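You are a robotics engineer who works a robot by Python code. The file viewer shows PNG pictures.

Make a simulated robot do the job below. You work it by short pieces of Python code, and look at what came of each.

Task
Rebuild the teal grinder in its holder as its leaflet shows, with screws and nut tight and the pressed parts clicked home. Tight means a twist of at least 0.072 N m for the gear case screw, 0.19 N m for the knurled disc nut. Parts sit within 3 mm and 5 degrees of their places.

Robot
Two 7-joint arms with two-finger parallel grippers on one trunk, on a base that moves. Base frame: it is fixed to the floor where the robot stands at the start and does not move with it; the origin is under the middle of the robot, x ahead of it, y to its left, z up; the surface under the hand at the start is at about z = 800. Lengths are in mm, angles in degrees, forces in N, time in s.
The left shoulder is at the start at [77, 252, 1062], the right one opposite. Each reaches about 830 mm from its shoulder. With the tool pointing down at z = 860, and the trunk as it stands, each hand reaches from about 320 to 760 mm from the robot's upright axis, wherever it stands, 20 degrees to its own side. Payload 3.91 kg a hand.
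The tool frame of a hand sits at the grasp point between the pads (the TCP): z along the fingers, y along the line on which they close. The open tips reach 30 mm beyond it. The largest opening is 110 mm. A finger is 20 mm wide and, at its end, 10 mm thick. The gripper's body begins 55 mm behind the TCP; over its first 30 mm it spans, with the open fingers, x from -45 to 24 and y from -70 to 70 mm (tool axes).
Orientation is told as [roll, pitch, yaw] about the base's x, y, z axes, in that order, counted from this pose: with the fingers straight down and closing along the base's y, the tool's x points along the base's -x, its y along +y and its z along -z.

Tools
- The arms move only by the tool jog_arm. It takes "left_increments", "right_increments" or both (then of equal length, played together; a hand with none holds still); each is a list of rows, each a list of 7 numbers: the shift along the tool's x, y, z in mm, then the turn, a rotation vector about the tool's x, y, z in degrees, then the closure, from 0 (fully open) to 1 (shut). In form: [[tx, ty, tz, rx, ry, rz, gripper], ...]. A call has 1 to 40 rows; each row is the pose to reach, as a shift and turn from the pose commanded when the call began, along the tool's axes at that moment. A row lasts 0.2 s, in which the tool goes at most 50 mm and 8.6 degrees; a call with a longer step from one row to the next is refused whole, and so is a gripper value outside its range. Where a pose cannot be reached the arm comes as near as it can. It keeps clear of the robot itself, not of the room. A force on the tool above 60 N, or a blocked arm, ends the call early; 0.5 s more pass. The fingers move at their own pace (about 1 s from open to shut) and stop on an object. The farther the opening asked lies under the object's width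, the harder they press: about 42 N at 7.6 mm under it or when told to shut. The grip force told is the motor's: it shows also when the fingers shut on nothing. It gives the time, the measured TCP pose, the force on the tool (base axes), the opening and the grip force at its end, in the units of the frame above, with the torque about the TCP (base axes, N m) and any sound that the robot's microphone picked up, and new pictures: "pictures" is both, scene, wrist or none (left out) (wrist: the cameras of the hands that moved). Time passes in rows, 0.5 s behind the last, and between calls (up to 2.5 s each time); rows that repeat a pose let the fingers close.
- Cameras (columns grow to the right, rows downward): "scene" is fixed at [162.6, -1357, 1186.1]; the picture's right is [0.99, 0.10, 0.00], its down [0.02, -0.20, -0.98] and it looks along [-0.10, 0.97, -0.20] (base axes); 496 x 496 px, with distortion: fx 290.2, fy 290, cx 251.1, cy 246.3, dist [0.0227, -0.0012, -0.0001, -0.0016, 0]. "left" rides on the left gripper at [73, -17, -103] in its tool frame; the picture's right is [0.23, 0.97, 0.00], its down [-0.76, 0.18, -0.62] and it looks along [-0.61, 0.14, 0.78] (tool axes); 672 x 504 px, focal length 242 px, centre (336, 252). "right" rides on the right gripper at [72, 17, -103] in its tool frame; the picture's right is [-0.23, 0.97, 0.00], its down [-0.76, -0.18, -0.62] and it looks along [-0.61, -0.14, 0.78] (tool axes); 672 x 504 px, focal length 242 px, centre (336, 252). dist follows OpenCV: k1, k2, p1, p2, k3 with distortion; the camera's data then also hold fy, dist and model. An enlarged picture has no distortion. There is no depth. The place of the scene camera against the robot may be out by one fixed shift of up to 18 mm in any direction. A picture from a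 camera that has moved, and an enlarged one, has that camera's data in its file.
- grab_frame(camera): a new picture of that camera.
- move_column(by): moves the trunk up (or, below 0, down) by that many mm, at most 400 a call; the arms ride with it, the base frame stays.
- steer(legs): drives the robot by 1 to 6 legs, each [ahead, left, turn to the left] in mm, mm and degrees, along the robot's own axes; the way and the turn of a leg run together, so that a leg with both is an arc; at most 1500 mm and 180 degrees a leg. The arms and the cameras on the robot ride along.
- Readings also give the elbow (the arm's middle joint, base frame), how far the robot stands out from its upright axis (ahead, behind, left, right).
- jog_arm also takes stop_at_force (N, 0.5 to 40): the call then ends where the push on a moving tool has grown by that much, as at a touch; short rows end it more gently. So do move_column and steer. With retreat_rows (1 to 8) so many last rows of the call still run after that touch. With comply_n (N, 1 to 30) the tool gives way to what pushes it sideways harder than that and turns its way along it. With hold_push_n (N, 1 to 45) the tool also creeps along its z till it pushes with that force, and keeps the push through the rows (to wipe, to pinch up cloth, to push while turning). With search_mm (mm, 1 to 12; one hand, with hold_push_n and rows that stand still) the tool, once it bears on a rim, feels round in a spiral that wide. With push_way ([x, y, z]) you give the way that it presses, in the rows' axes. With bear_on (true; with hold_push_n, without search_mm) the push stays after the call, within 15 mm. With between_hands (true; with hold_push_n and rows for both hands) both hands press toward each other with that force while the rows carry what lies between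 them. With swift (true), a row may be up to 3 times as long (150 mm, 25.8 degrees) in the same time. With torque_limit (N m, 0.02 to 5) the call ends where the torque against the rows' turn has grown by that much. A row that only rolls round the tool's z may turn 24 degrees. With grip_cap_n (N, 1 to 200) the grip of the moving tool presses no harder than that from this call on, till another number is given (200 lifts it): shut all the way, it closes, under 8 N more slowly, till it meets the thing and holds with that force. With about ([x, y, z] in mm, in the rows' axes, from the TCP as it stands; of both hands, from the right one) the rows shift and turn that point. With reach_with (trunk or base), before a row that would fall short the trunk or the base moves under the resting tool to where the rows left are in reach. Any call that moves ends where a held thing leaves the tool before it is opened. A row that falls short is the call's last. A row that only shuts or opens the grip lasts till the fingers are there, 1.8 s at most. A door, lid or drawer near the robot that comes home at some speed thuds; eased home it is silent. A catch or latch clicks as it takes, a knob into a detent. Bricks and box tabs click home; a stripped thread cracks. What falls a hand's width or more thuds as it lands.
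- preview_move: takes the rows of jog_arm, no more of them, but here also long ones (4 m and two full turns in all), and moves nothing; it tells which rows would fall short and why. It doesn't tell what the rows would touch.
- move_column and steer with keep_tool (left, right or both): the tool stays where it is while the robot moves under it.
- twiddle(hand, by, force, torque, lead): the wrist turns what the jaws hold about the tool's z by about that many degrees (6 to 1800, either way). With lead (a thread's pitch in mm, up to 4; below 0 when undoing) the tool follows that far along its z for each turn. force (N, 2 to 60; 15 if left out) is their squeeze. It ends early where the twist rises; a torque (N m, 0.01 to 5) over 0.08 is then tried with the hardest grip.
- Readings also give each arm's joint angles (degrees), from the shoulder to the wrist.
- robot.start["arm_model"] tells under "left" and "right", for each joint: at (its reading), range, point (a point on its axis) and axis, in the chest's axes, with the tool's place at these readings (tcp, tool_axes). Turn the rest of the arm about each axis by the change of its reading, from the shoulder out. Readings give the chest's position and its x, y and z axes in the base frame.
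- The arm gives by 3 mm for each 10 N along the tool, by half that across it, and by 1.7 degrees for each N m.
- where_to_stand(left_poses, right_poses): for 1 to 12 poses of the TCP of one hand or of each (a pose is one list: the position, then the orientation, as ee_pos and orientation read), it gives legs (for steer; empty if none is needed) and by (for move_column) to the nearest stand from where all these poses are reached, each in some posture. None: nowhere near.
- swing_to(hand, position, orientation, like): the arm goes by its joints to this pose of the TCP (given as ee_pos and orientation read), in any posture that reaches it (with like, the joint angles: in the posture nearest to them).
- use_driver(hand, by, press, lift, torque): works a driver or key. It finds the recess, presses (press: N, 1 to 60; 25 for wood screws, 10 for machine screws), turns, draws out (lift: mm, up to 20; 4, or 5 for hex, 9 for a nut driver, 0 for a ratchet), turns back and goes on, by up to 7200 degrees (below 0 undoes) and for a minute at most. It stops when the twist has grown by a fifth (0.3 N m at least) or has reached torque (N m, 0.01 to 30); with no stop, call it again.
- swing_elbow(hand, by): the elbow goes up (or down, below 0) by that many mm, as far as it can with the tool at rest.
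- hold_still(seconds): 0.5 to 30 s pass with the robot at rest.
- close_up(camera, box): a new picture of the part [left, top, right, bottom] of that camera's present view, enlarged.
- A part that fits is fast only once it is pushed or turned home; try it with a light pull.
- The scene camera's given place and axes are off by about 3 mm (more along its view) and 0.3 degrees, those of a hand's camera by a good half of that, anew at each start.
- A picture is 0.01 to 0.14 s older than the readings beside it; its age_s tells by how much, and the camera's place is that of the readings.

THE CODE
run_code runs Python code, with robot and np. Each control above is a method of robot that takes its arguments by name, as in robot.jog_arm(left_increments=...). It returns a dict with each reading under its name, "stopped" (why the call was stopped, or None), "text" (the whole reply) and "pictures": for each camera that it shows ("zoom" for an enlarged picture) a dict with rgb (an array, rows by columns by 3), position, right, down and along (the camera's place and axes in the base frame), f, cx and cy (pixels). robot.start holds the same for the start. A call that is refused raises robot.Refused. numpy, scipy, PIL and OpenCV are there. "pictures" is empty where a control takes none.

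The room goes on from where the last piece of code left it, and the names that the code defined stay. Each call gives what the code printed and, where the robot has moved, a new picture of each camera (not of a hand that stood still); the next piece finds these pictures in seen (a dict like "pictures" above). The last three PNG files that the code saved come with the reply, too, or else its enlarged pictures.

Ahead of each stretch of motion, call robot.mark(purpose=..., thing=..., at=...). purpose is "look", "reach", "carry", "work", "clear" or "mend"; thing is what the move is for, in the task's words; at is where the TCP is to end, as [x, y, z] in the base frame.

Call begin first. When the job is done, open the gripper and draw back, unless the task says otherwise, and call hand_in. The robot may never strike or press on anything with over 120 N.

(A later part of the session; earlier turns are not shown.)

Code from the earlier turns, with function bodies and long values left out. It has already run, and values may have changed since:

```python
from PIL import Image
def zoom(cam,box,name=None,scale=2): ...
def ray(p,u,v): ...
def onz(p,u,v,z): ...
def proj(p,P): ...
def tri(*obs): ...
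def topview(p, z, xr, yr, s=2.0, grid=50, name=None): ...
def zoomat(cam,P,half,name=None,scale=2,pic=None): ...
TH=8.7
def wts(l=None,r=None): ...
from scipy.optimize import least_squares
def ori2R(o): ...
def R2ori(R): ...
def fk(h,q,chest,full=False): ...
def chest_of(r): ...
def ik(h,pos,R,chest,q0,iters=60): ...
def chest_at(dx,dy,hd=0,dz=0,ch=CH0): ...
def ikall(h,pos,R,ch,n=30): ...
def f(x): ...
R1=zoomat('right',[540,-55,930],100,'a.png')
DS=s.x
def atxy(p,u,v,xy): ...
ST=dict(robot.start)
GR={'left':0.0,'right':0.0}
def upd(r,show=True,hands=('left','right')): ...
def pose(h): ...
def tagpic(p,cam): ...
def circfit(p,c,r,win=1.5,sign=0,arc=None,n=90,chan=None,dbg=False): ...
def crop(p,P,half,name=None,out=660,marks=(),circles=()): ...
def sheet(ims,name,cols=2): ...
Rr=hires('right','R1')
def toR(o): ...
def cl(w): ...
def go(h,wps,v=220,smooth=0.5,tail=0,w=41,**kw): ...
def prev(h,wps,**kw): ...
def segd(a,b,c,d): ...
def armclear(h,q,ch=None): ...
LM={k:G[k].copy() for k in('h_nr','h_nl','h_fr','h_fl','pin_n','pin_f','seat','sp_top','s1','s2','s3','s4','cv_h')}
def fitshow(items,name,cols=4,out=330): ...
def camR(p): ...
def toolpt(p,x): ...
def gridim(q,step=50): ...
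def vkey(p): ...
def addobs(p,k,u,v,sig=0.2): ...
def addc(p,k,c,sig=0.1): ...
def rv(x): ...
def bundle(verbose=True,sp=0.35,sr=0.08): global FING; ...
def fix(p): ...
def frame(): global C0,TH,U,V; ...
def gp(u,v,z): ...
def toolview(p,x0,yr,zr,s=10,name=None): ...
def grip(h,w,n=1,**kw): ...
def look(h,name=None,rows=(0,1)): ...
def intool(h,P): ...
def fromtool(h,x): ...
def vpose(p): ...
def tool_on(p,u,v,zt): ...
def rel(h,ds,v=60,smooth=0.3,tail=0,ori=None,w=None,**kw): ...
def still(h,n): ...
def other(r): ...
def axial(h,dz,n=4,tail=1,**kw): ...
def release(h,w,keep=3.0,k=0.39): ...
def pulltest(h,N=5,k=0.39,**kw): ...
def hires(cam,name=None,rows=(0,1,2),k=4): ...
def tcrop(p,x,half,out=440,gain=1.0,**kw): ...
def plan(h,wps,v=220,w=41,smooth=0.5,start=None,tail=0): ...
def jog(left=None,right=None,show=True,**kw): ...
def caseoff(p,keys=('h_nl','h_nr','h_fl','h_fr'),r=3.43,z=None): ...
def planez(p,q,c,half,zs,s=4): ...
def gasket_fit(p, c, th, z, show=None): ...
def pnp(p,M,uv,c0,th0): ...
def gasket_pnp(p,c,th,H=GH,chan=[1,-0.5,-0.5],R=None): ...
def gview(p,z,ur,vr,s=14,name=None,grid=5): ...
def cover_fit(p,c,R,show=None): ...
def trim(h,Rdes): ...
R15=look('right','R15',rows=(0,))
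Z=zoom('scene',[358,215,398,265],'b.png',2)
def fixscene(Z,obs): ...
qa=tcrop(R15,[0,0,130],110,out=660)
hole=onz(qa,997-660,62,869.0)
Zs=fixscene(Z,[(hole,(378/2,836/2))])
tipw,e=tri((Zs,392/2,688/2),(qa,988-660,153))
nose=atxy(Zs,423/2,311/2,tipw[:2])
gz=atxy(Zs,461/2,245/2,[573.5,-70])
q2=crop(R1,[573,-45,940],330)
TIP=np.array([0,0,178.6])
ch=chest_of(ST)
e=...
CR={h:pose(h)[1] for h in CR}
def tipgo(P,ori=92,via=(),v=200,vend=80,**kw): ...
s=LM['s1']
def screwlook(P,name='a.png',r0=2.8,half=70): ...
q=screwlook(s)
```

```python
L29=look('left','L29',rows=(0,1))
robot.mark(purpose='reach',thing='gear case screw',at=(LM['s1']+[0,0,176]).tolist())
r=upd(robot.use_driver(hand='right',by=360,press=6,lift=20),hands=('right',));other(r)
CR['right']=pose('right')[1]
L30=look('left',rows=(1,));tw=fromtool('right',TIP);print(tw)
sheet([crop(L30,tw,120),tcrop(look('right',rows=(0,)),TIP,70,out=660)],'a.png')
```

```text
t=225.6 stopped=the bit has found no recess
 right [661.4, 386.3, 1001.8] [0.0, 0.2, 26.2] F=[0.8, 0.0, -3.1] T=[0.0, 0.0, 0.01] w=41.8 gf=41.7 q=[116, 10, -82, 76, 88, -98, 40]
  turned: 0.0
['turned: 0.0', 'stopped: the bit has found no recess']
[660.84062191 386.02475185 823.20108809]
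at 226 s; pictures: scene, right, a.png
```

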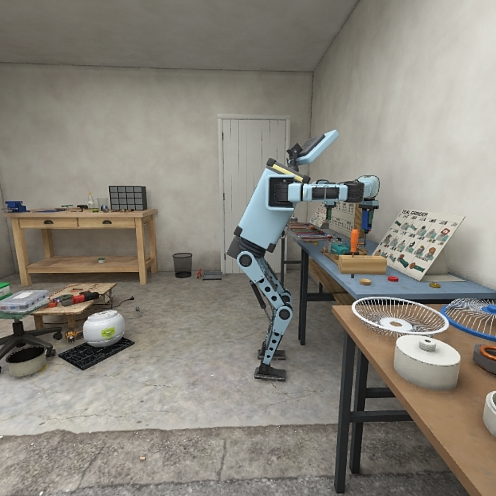

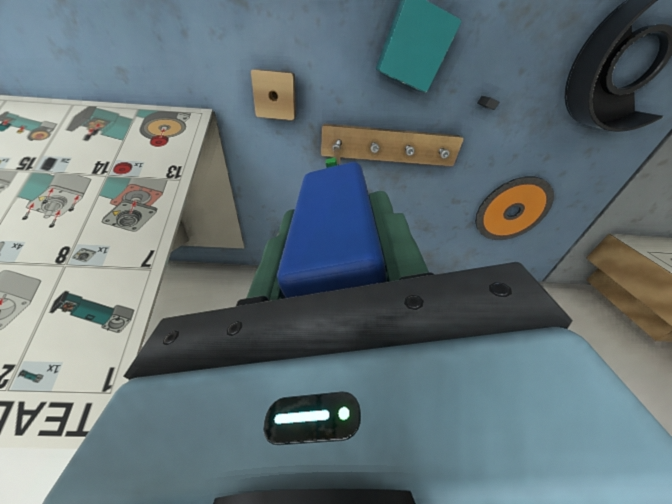

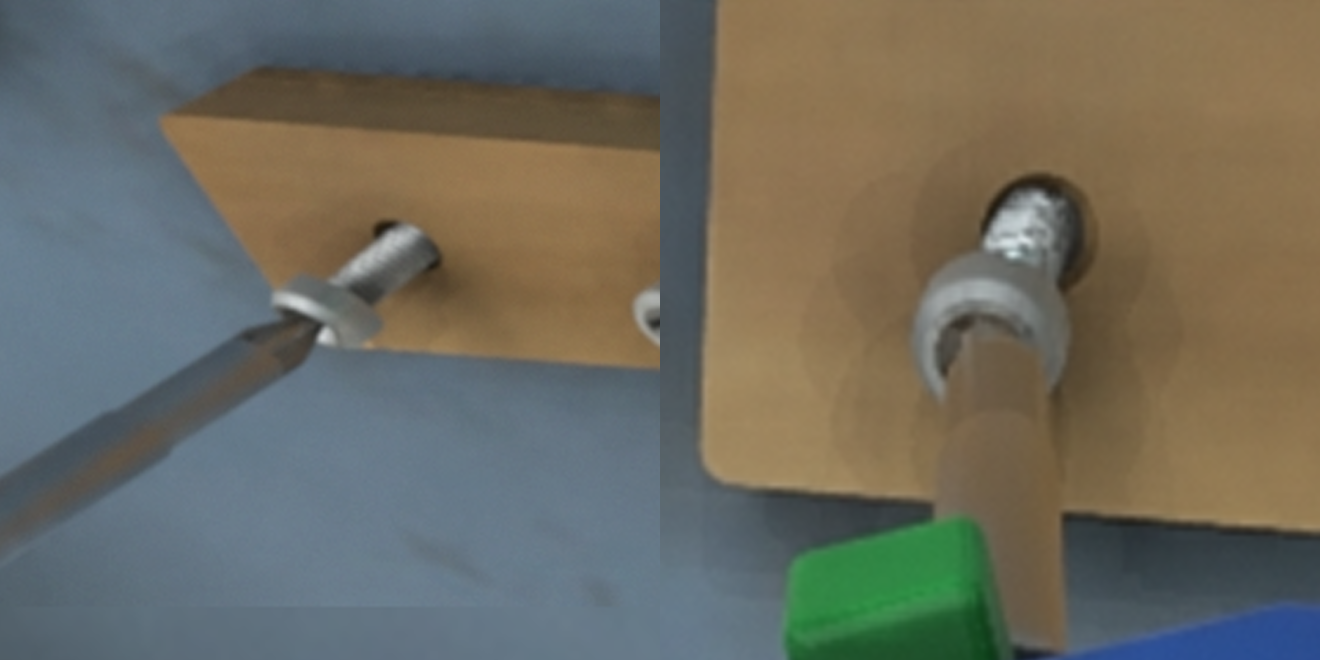

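```python
print(r['text'])
def zz(cam,P,half=14,out=660,gain=1.0,**kw):
    p=fix(tagpic(dict(robot.grab_frame(camera=cam)['pictures'][cam]),cam));u,v=proj(p,P)
    l,t=int(np.clip(u-48,0,672-96)),int(np.clip(v-36,0,504-72))
    z=dict(robot.close_up(camera=cam,box=[l,t,l+96,t+72])['pictures']['zoom']);fix(tagpic(z,cam))
    q=crop(z,P,half*7,out=out,**kw);q['im']=np.clip(q['im']*float(gain),0,255).astype(np.uint8);return q
sheet([zz('left',tw,12),zz('right',tw,9),zz('right',LM['s2'],9),q['im'][70:730,70:730]],'a.png')
```

```text
time: 225.6
left_ee_pos: [489.8, 699.0, 984.4]
left_orientation: [-0.2, 0.1, 0.4]
left_contact_force: [0.2, -0.2, 0.0]
left_torque: [0.02, -0.01, -0.04]
left_gripper_width: 55.7
left_gripper_force: 0.1
left_joint angles: [118.7, 70.5, -88.4, 131.3, -86.0, 92.6, -118.7]
left_elbow: [315.9, 954.5, 1159.3]
right_ee_pos: [661.4, 386.3, 1001.8]
right_orientation: [0.0, 0.2, 26.2]
right_contact_force: [0.8, 0.0, -3.1]
right_torque: [0.0, 0.0, 0.01]
right_gripper_width: 41.8
right_gripper_force: 41.7
right_joint angles: [115.5, 9.6, -82.4, 75.6, 88.2, -97.6, 39.9]
right_elbow: [510.6, 119.6, 1155.2]
trunk travel left (down, up): [-412.0, 102.0]
robot x, y, heading: [114.4, 398.8, -0.1]
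stands out: [595.0, 286.0, 621.0, 347.0]
chest position: [158.4, 399.0, 1158.1]
chest axes: [[0.9021, 0.0013, -0.4316], [-0.0014, 1.0, 0.0], [0.4316, 0.0006, 0.9021]]
turned: 0.0
stopped: the bit has found no recess
at 226 s; pictures: a.png
```

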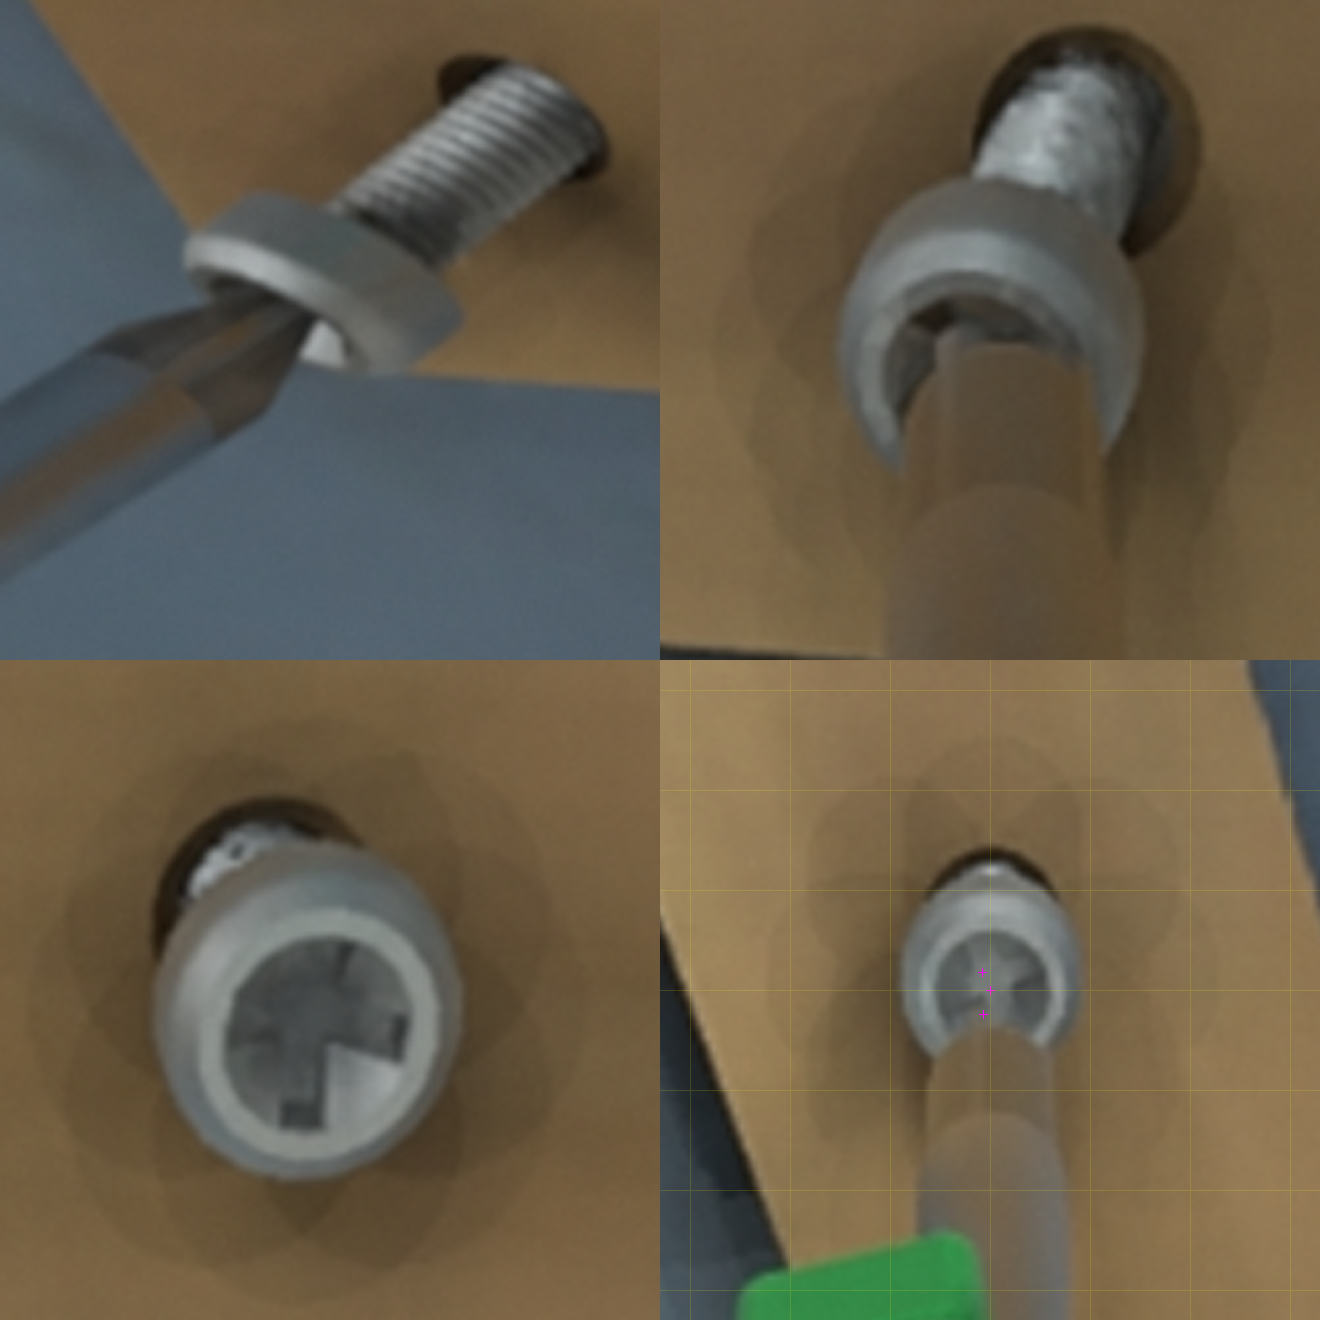

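```python
qh=zz('right',tw,9);hl=onz(qh,1087-660,145,812);print('rack hole',hl)
robot.mark(purpose='mend',thing='gear case screw',at=[657,388.5,1001])
s=LM['s1'];d=np.array([s[0],s[1],tw[2]])-tw
r=rel('right',[d*[1,1,0]+[0,0,0.3]],v=8,smooth=0.2);other(r)
tw=fromtool('right',TIP);print(tw)
sheet([zz('left',tw,12),zz('right',tw,9)],'a.png')
```

```text
rack hole [657.75811646 388.4341859  812.        ]
t=226.7 stopped=None
 right [656.3, 389.0, 1003.3] [0.0, 0.2, 26.2] F=[-0.4, -0.8, -4.1] T=[0.03, -0.02, -0.01] w=41.8 gf=41.8 q=[116, 10, -82, 76, 88, -98, 41]
  right joints allow a turn about the tool's z of: [130.0, -210.0]
[]
[655.74062191 388.72475185 824.70108809]
at 227 s; pictures: scene, right, a.png
```

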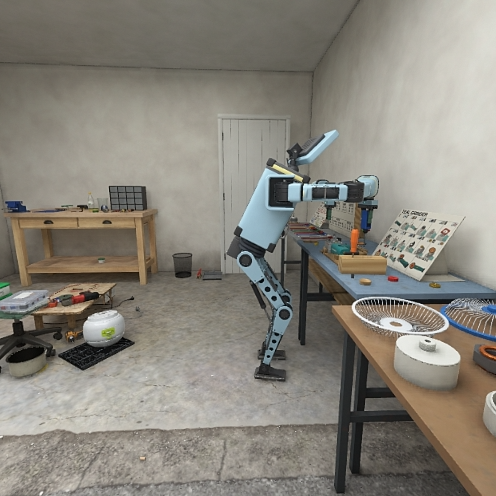

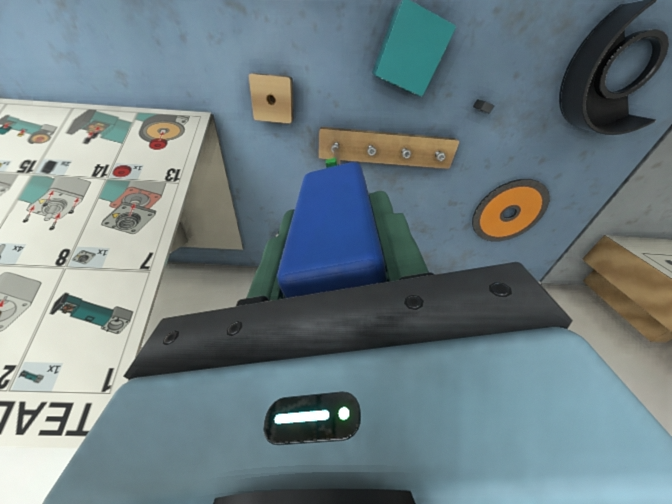

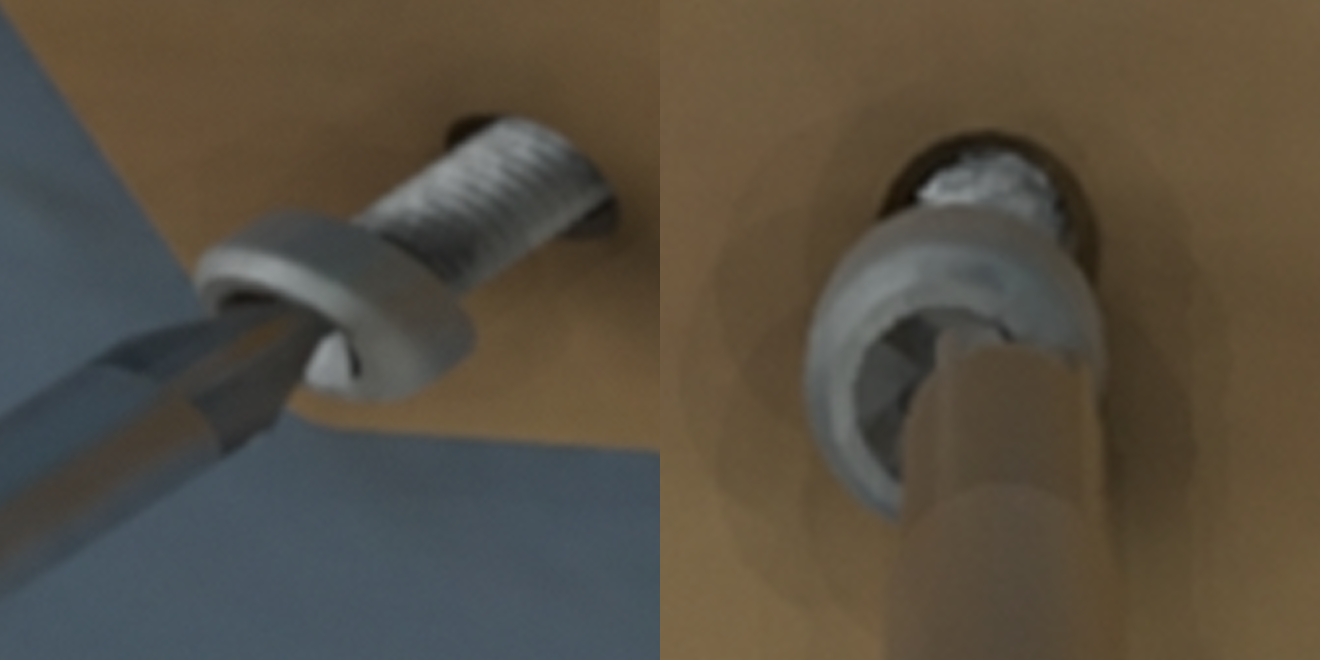

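```python
r=rel('right',[[0.7,-0.3,10]],v=25,smooth=0.3)
tw=fromtool('right',TIP);print(tw)
qa=zz('right',s,9,gain=1.3)
sheet([zz('left',s+[0,0,5],14,gain=1.3),qa],'a.png')
def ptop(p,c,half,s=40):
    im=topview(p,c[2],(c[0]-half,c[0]+half),(c[1]-half,c[1]+half),s,0);return np.clip(im*1.4,0,255).astype(np.uint8)
sheet([ptop(zz('right',LM[k],9),LM[k],8) for k in('s1','s2')],'b.png')
```

```text
t=227.9 stopped=None
 right [658.1, 387.6, 1012.6] [0.0, 0.2, 26.2] F=[-0.8, -0.4, -3.2] T=[0.01, 0.01, 0.05] w=41.8 gf=41.7 q=[116, 10, -82, 76, 89, -99, 40]
  right joints allow a turn about the tool's z of: [130.0, -210.0]
[657.54062191 387.32475185 834.00108809]
at 228 s; pictures: scene, right, a.png, b.png
```

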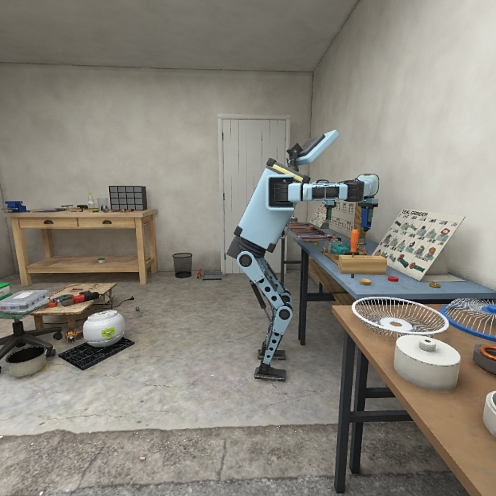

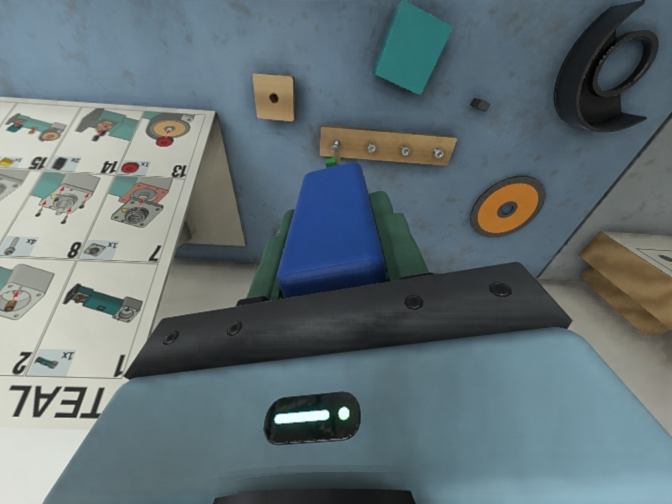

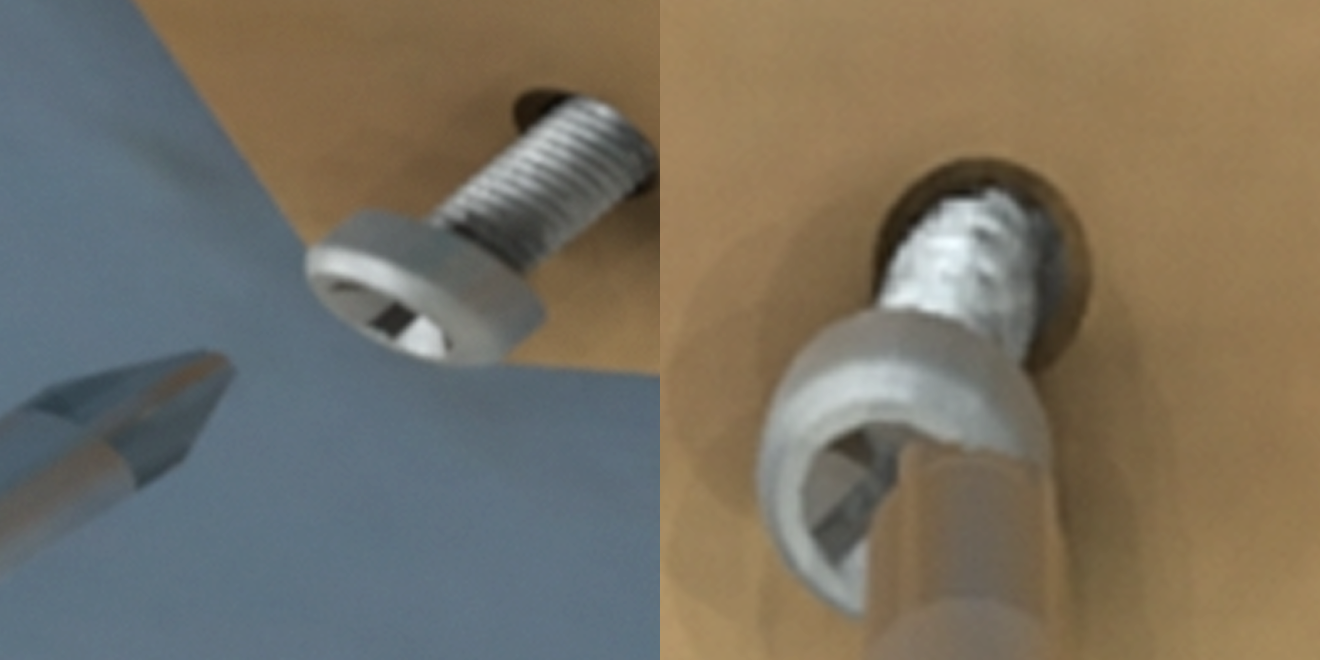

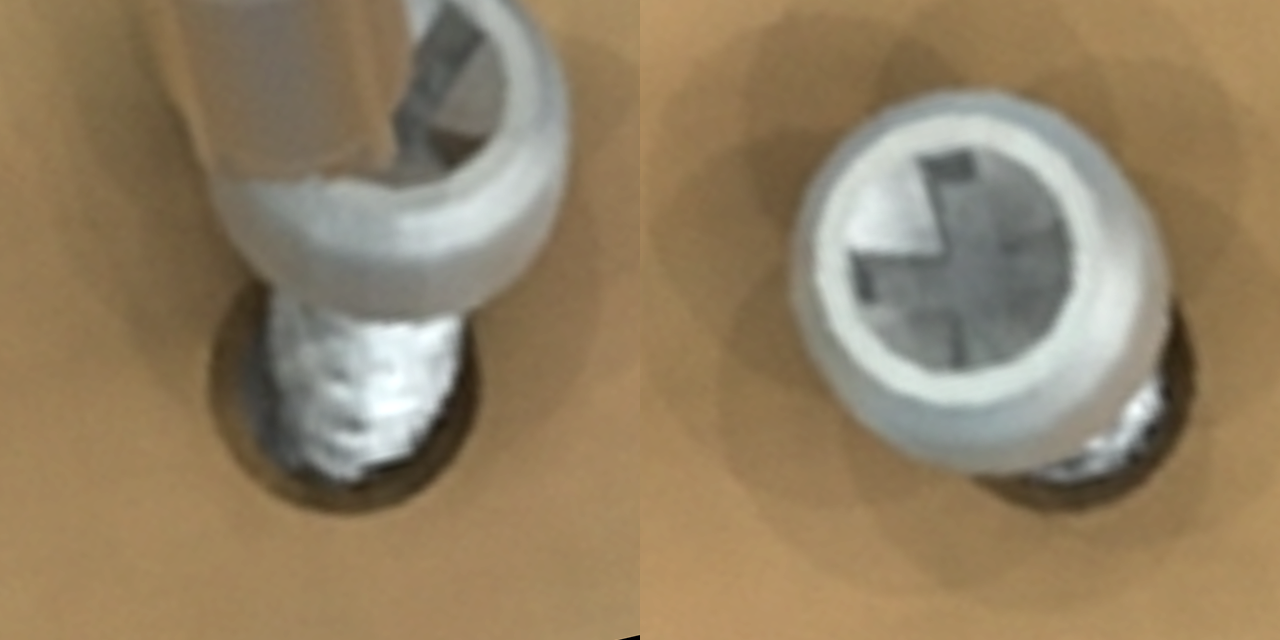

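```python
ql=zz('left',s+[0,0,5],14);qr=zz('right',s,9)
hd,e=tri((ql,391,313),(qr,903-660,497));print(hd,e)
ho,e=tri((ql,587,148),(qr,983-660,268));print('hole',ho,e)
tl,e=tri((ql,228,360),(qr,968-660,470));print('tip by stereo',tl,e,tw)
```

```text
[660.81 386.14 824.28] [1.28, 1.28]
hole [656.87 387.92 811.95] [1.04, 1.04]
tip by stereo [657.03 387.34 834.14] [1.2, 1.2] [657.54062191 387.32475185 834.00108809]
at 228 s; pictures: 661_zoom.png, 663_zoom.png
```

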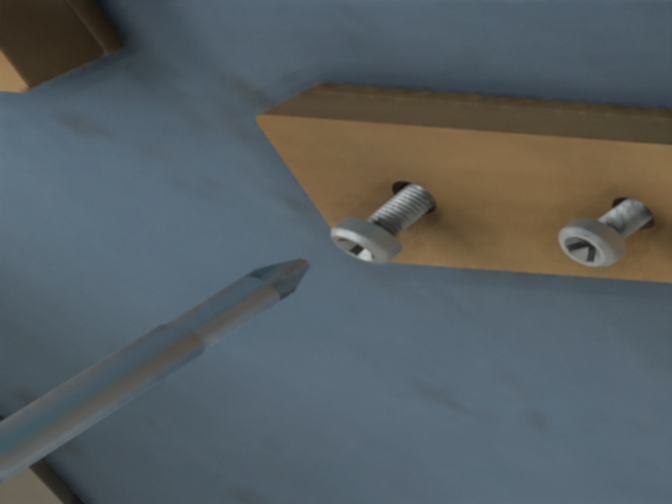

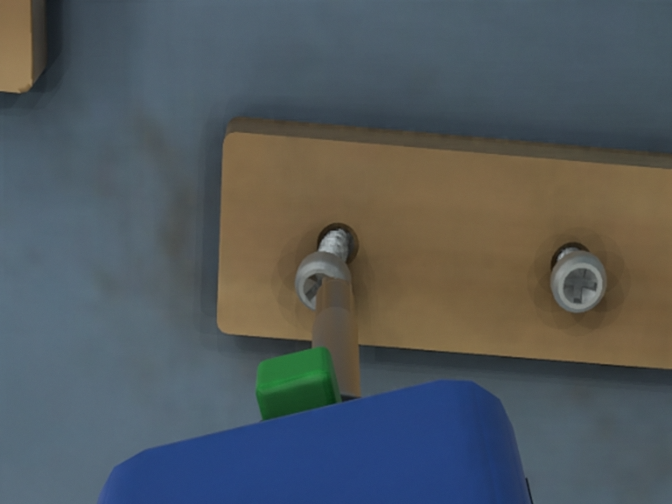

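```python
h2=onz(qr,903-660,497,824.3);o2=onz(qr,983-660,268,812);print(h2,o2)
p,_=pose('right');Rn=rv([0,0,14])@CR['right']
dd=h2-tw
r=go('right',[(p+[dd[0],dd[1],-5],Rn),(p+[dd[0],dd[1],-13],Rn)],v=10,smooth=0.2,stop_at_force=2.5);other(r)
tw=fromtool('right',TIP);print(tw)
sheet([zz('left',tw,12,gain=1.3),zz('right',tw,9,gain=1.3)],'a.png')
```

```text
[661.97170047 386.7559682  824.3       ] [657.80886774 388.42699865 812.        ]
t=230.3 stopped=stopped in row 9 (right hand): the force on the tool changed by as much as was asked; the commanded pose now lies on the row's line, as far along as the tool got
 right [662.7, 389.1, 1001.1] [0.0, 0.4, 40.1] F=[-0.4, -0.3, -3.7] T=[-0.02, -0.01, 0.02] w=41.8 gf=42.2 q=[115, 9, -82, 75, 88, -98, 26]
  right joints allow a turn about the tool's z of: [150.0, -190.0]
  stopped in row 9 (right hand): the force on the tool changed by as much as was asked; the commanded pose now lies on the row's line, as far along as the tool got
["stopped in row 9 (right hand): the force on the tool changed by as much as was asked; the commanded pose now lies on the row's line, as far along as the tool got"]
[661.74625539 388.29687246 822.50435236]
at 230 s; pictures: scene, right, a.png
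```

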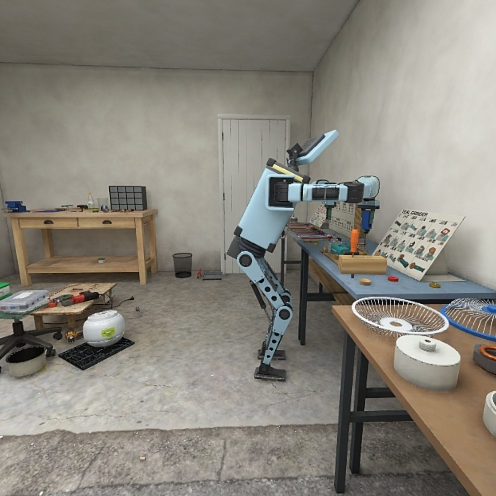

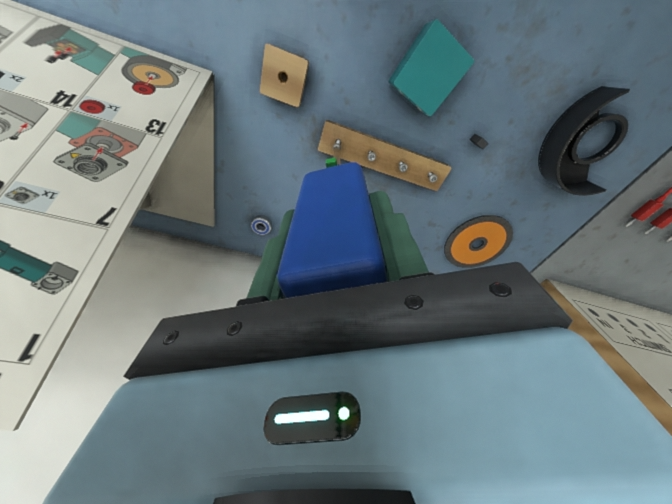

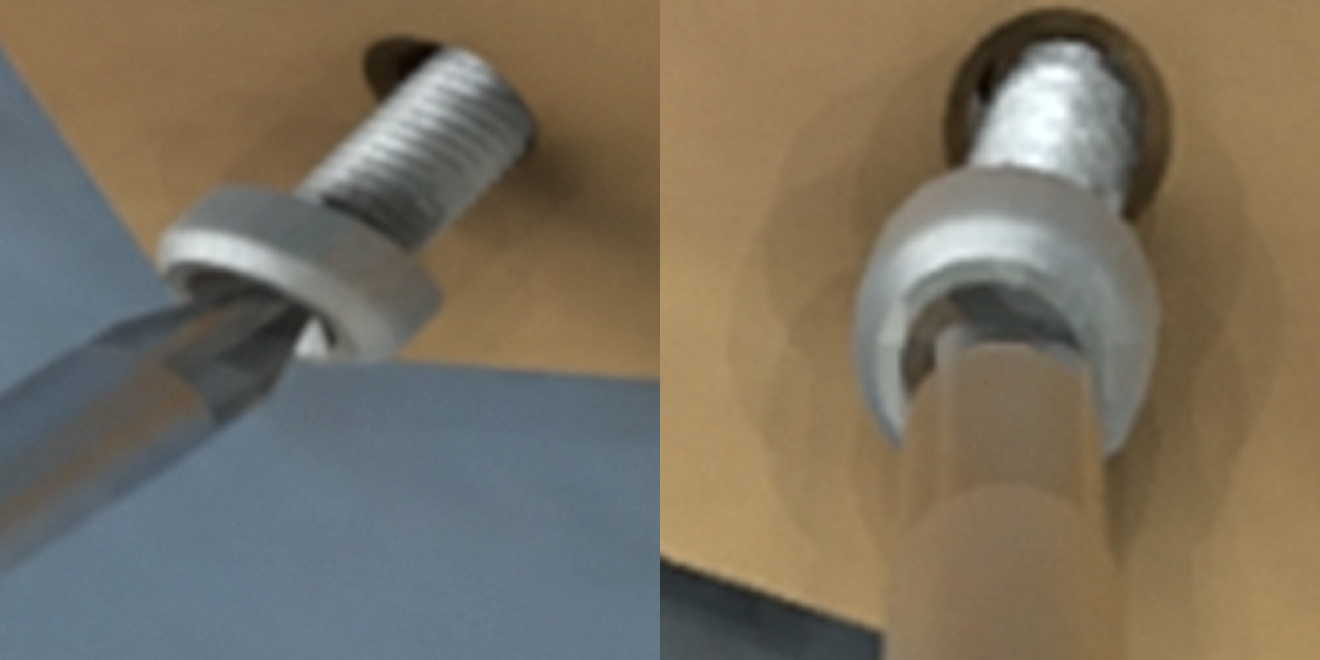

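```python
qr=zz('right',tw,9);o2=onz(qr,1058-660,122,812);print(o2)
d=o2-tw
r=rel('right',[[d[0],d[1],-0.6],[d[0],d[1],-2.0]],v=6,smooth=0.2,tail=1);other(r)
tw=fromtool('right',TIP);print(tw)
sheet([zz('left',tw,12,gain=1.3),zz('right',tw,9,gain=1.3)],'a.png')
```

```text
[657.80887471 388.67606904 812.        ]
t=231.8 stopped=None
 right [656.0, 388.8, 999.7] [-0.2, 0.2, 40.0] F=[-0.3, 0.4, 0.8] T=[0.0, -0.08, 0.01] w=41.8 gf=42.3 q=[115, 10, -82, 76, 87, -98, 27]
  right joints allow a turn about the tool's z of: [150.0, -190.0]
[]
[655.92316086 387.92169379 821.10217618]
at 232 s; pictures: scene, right, a.png
```

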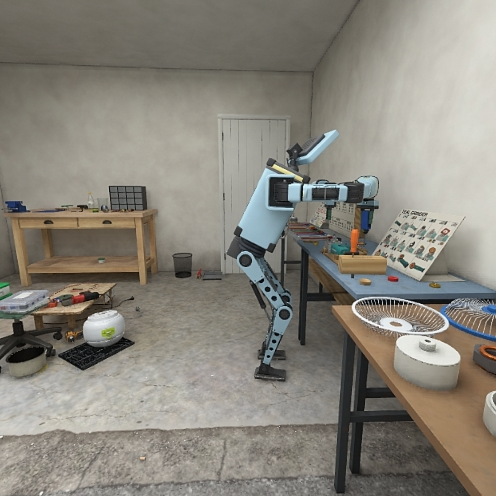

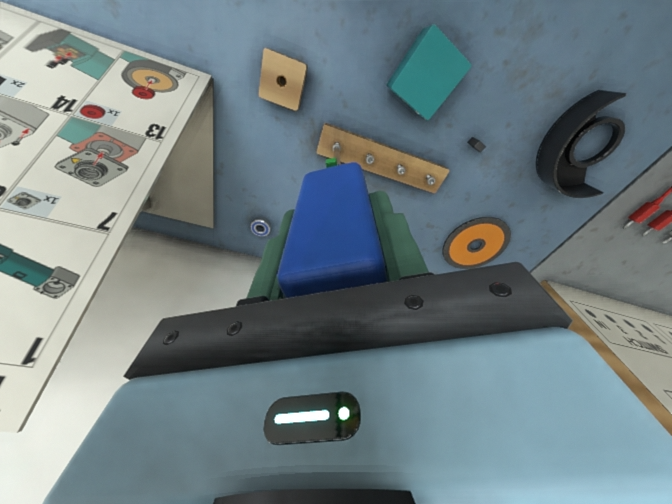

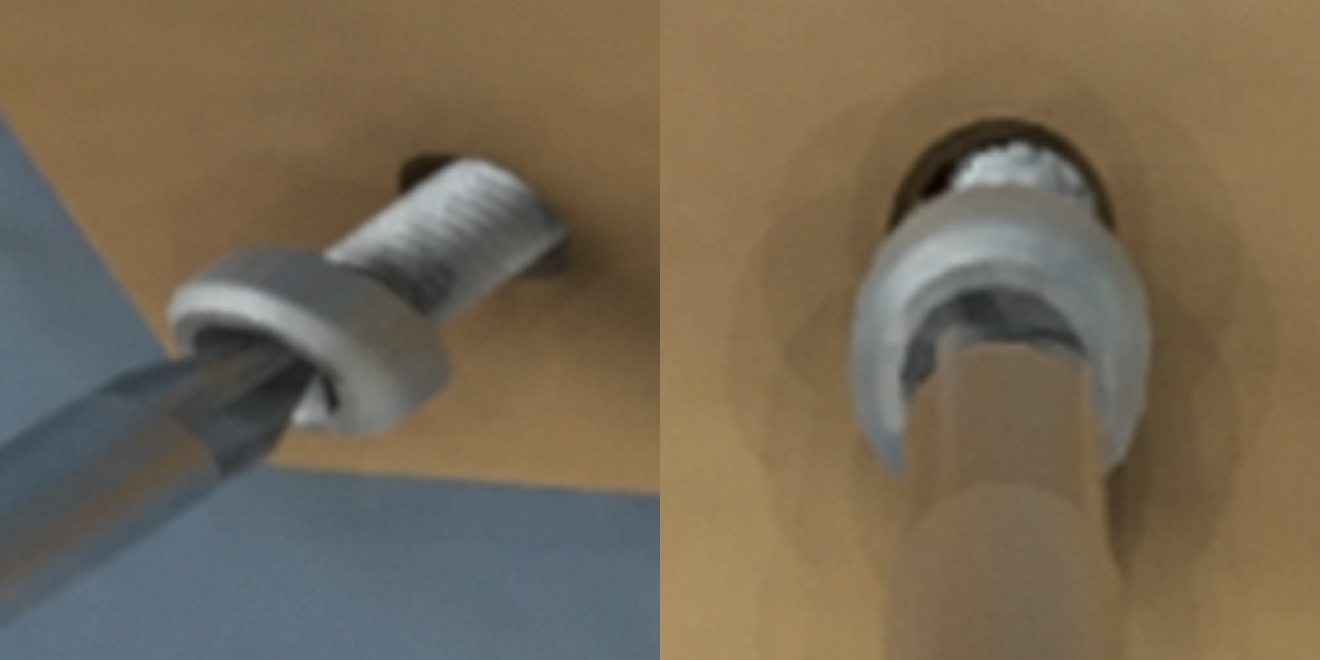

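```python
r=rel('right',[[0.5,0.3,4.5]],v=8,smooth=0.2);other(r)
tw=fromtool('right',TIP);print(tw)
sheet([zz('left',tw,12,gain=1.3),zz('right',tw,9,gain=1.3)],'a.png')
```

```text
t=232.7 stopped=None
 right [657.1, 387.9, 1003.3] [0.0, 0.4, 40.1] F=[0.4, -0.3, -3.0] T=[-0.01, 0.0, 0.0] w=41.8 gf=41.8 q=[115, 9, -82, 76, 88, -98, 26]
  right joints allow a turn about the tool's z of: [150.0, -190.0]
[]
[656.14625539 387.09687246 824.70435236]
at 233 s; pictures: scene, a.png
```

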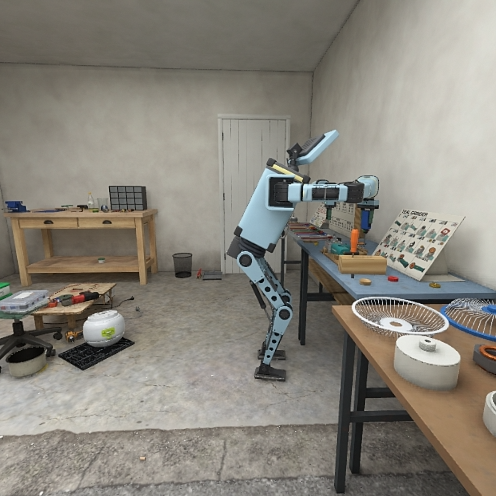

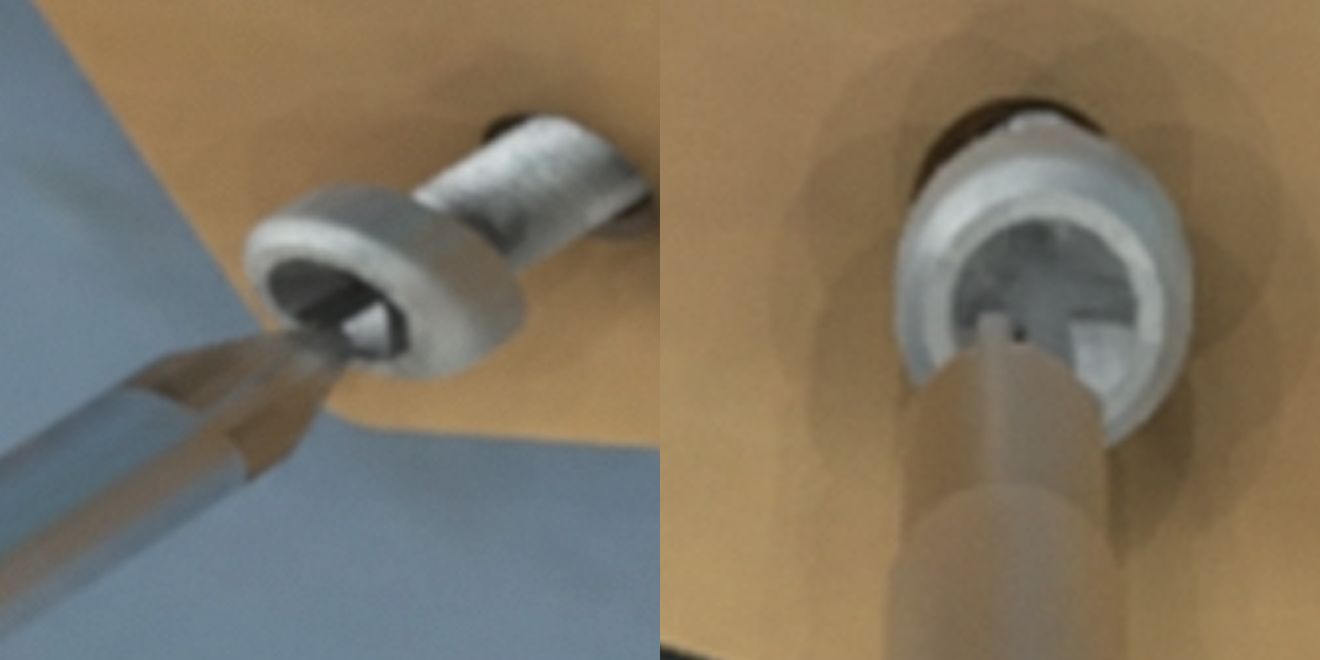

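```python
qr=zz('right',tw,9);h2=onz(qr,1047-660,303,824.7);print(h2);d=h2-tw
r=rel('right',[[d[0],d[1],-1],[d[0],d[1],-6.2]],v=8,smooth=0.2,tail=4);other(r)
tw=fromtool('right',TIP);print(tw)
ims=[zz('left',tw,12,gain=1.3,out=440),zz('right',tw,9,gain=1.3,out=440),zz('right',tw,9,gain=1.3,out=440)]
sheet(ims,'a.png',3)
```

```text
[654.67543051 388.28449485 824.7       ]
t=234.8 stopped=None
 right [655.8, 390.5, 999.9] [-0.1, 0.4, 40.1] F=[0.8, -0.7, 2.6] T=[-0.06, -0.02, 0.01] w=41.8 gf=42.2 q=[115, 9, -82, 76, 87, -98, 27]
  left_mean force: [-0.22, 0.05, 0.04]
  right_mean force: [-0.1, -0.28, 2.69]
  right joints allow a turn about the tool's z of: [150.0, -190.0]
[]
[655.04704025 389.45843572 821.30462437]
at 235 s; pictures: scene, right, a.png
```

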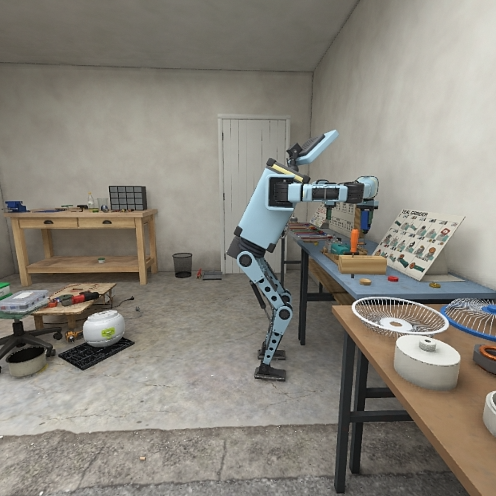

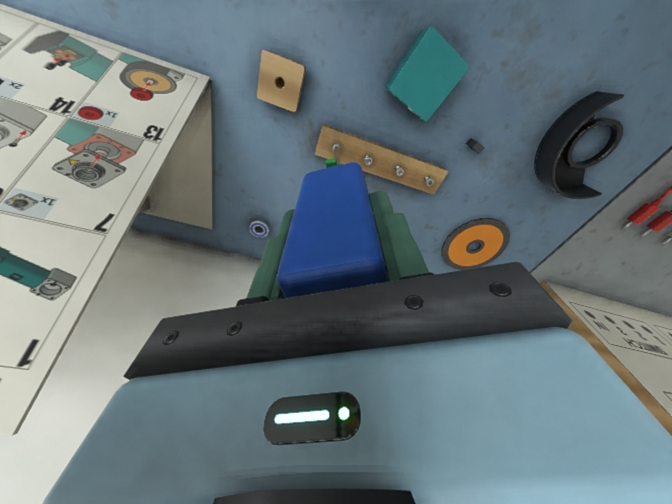

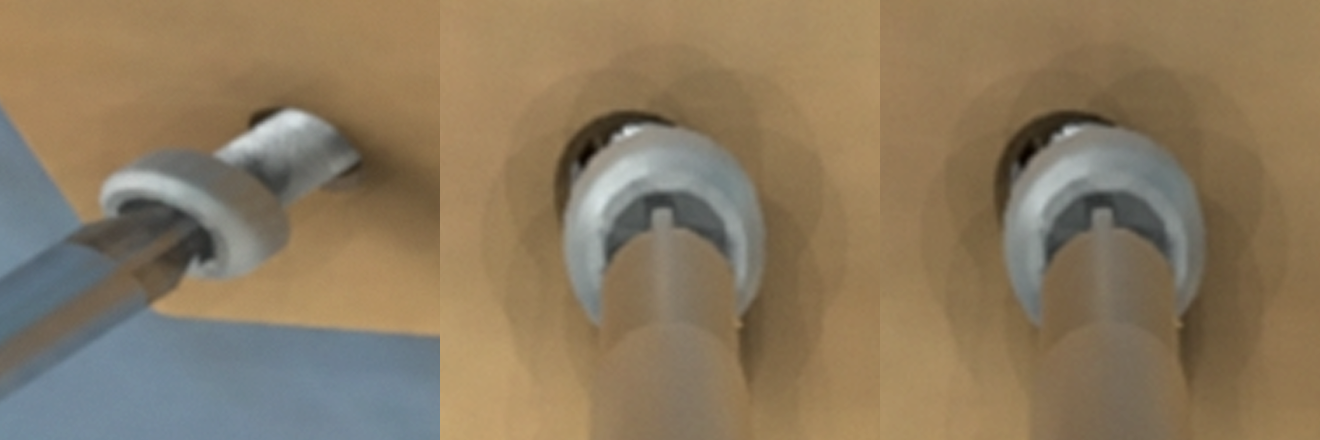

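```python
r=rel('right',[[1.6,-0.9,0],[1.6,-0.9,5.5]],v=6,smooth=0.2);other(r)
tw=fromtool('right',TIP);print(tw)
sheet([zz('left',tw,12,gain=1.3),zz('right',tw,9,gain=1.3)],'a.png')
```

```text
t=236.5 stopped=None
 right [657.9, 389.2, 1002.3] [0.0, 0.4, 40.1] F=[-0.7, 0.7, -3.1] T=[-0.03, 0.03, 0.02] w=41.8 gf=41.7 q=[115, 9, -81, 76, 88, -98, 26]
  right joints allow a turn about the tool's z of: [150.0, -190.0]
[]
[656.94625539 388.39687246 823.70435236]
at 237 s; pictures: scene, a.png
```

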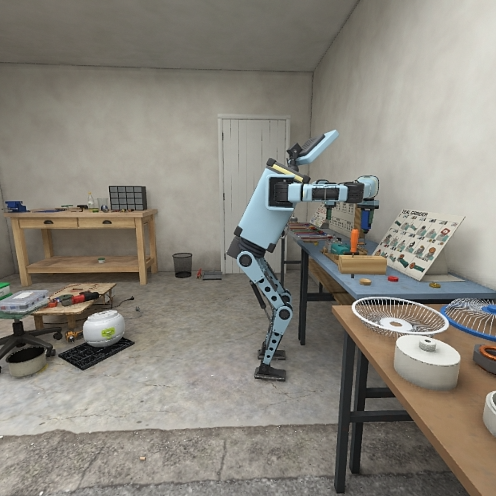

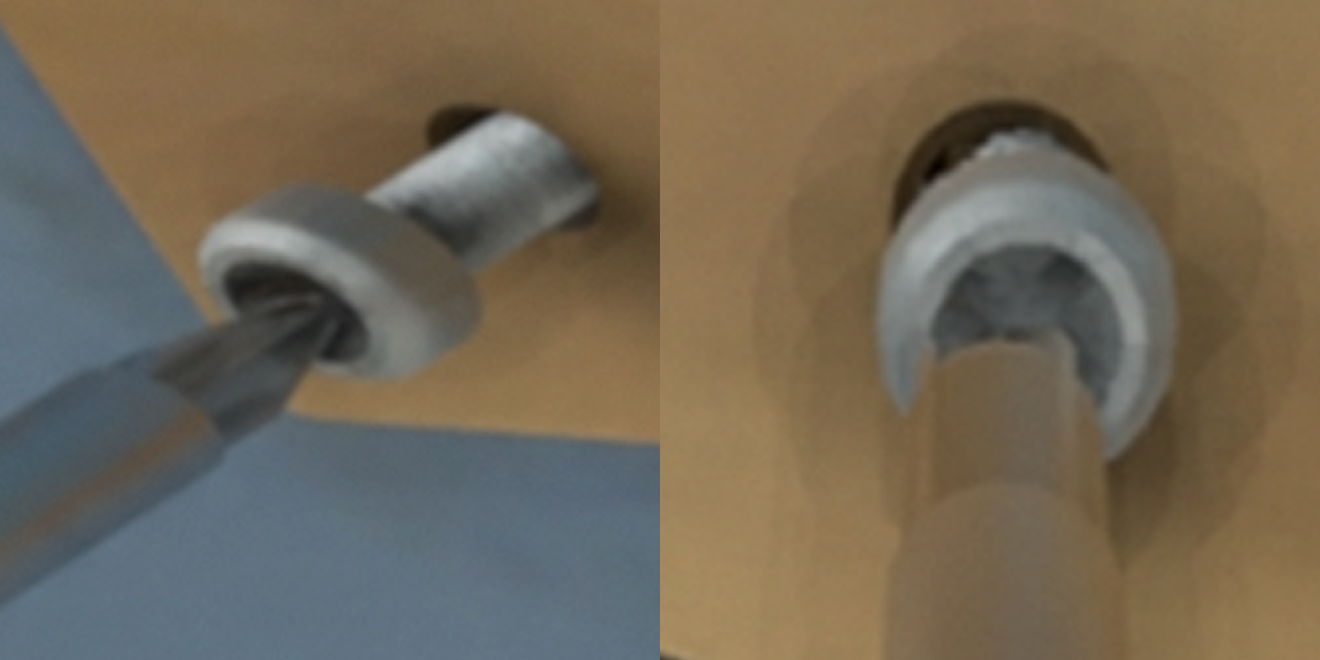

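```python
robot.mark(purpose='reach',thing='gear case screw',at=(LM['s4']+[0,0,27]).tolist())
p,_=pose('right');YS=TH+45
rr=plan('right',[(p+[0,0,25],None,None,60),([640,340,1075],40),([585,120,1095],40)])
s=LM['s4']
ll=plan('left',[([600,560,920],YS,24),([s[0],s[1],885],YS,22),([s[0],s[1],868],YS,22,80)])
ll=[[0,0,0,0,0,0,GR['left']]]*4+ll
r=jog(left=ll,right=rr);other(r)
def screwfit(h,P,name='a.png'):
    q=zz(h,P,16)
    c,rr_,e=circfit(q,P,2.95,1.2,sign=1);c2,r2,e2=circfit(q,P-[0,0,1.2],4.65,1.2)
    print('recess',c.round(2),round(rr_,2),round(e,2),'head',c2.round(2),round(r2,2),round(e2,2))
    sheet([crop(q,P,330,circles=[(c,rr_),(c2,r2)],marks=[P])],name,1);return c,c2
c,c2=screwfit('left',s)
```

```text
t=240.0 stopped=None
 left [640.4, 508.8, 866.8] [0.1, 0.3, 53.3] F=[-0.2, -0.7, 0.0] T=[0.03, 0.02, 0.01] w=22.1 gf=0.1 q=[106, 26, -93, 90, -98, 83, -62]
 right [585.4, 119.9, 1095.3] [0.0, -0.1, 40.1] F=[0.8, 0.6, -3.8] T=[0.0, 0.01, 0.01] w=41.8 gf=41.7 q=[126, 54, -80, 107, 102, -106, 15]
  left joints allow a turn about the tool's z of: [110.0, -250.0]
  right joints allow a turn about the tool's z of: [160.0, -180.0]
[]
recess [638.64 506.94 824.71] 2.76 0.06 head [638.71 507.2  823.51] 4.39 0.06
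at 240 s; pictures: scene, right, left, a.png
```

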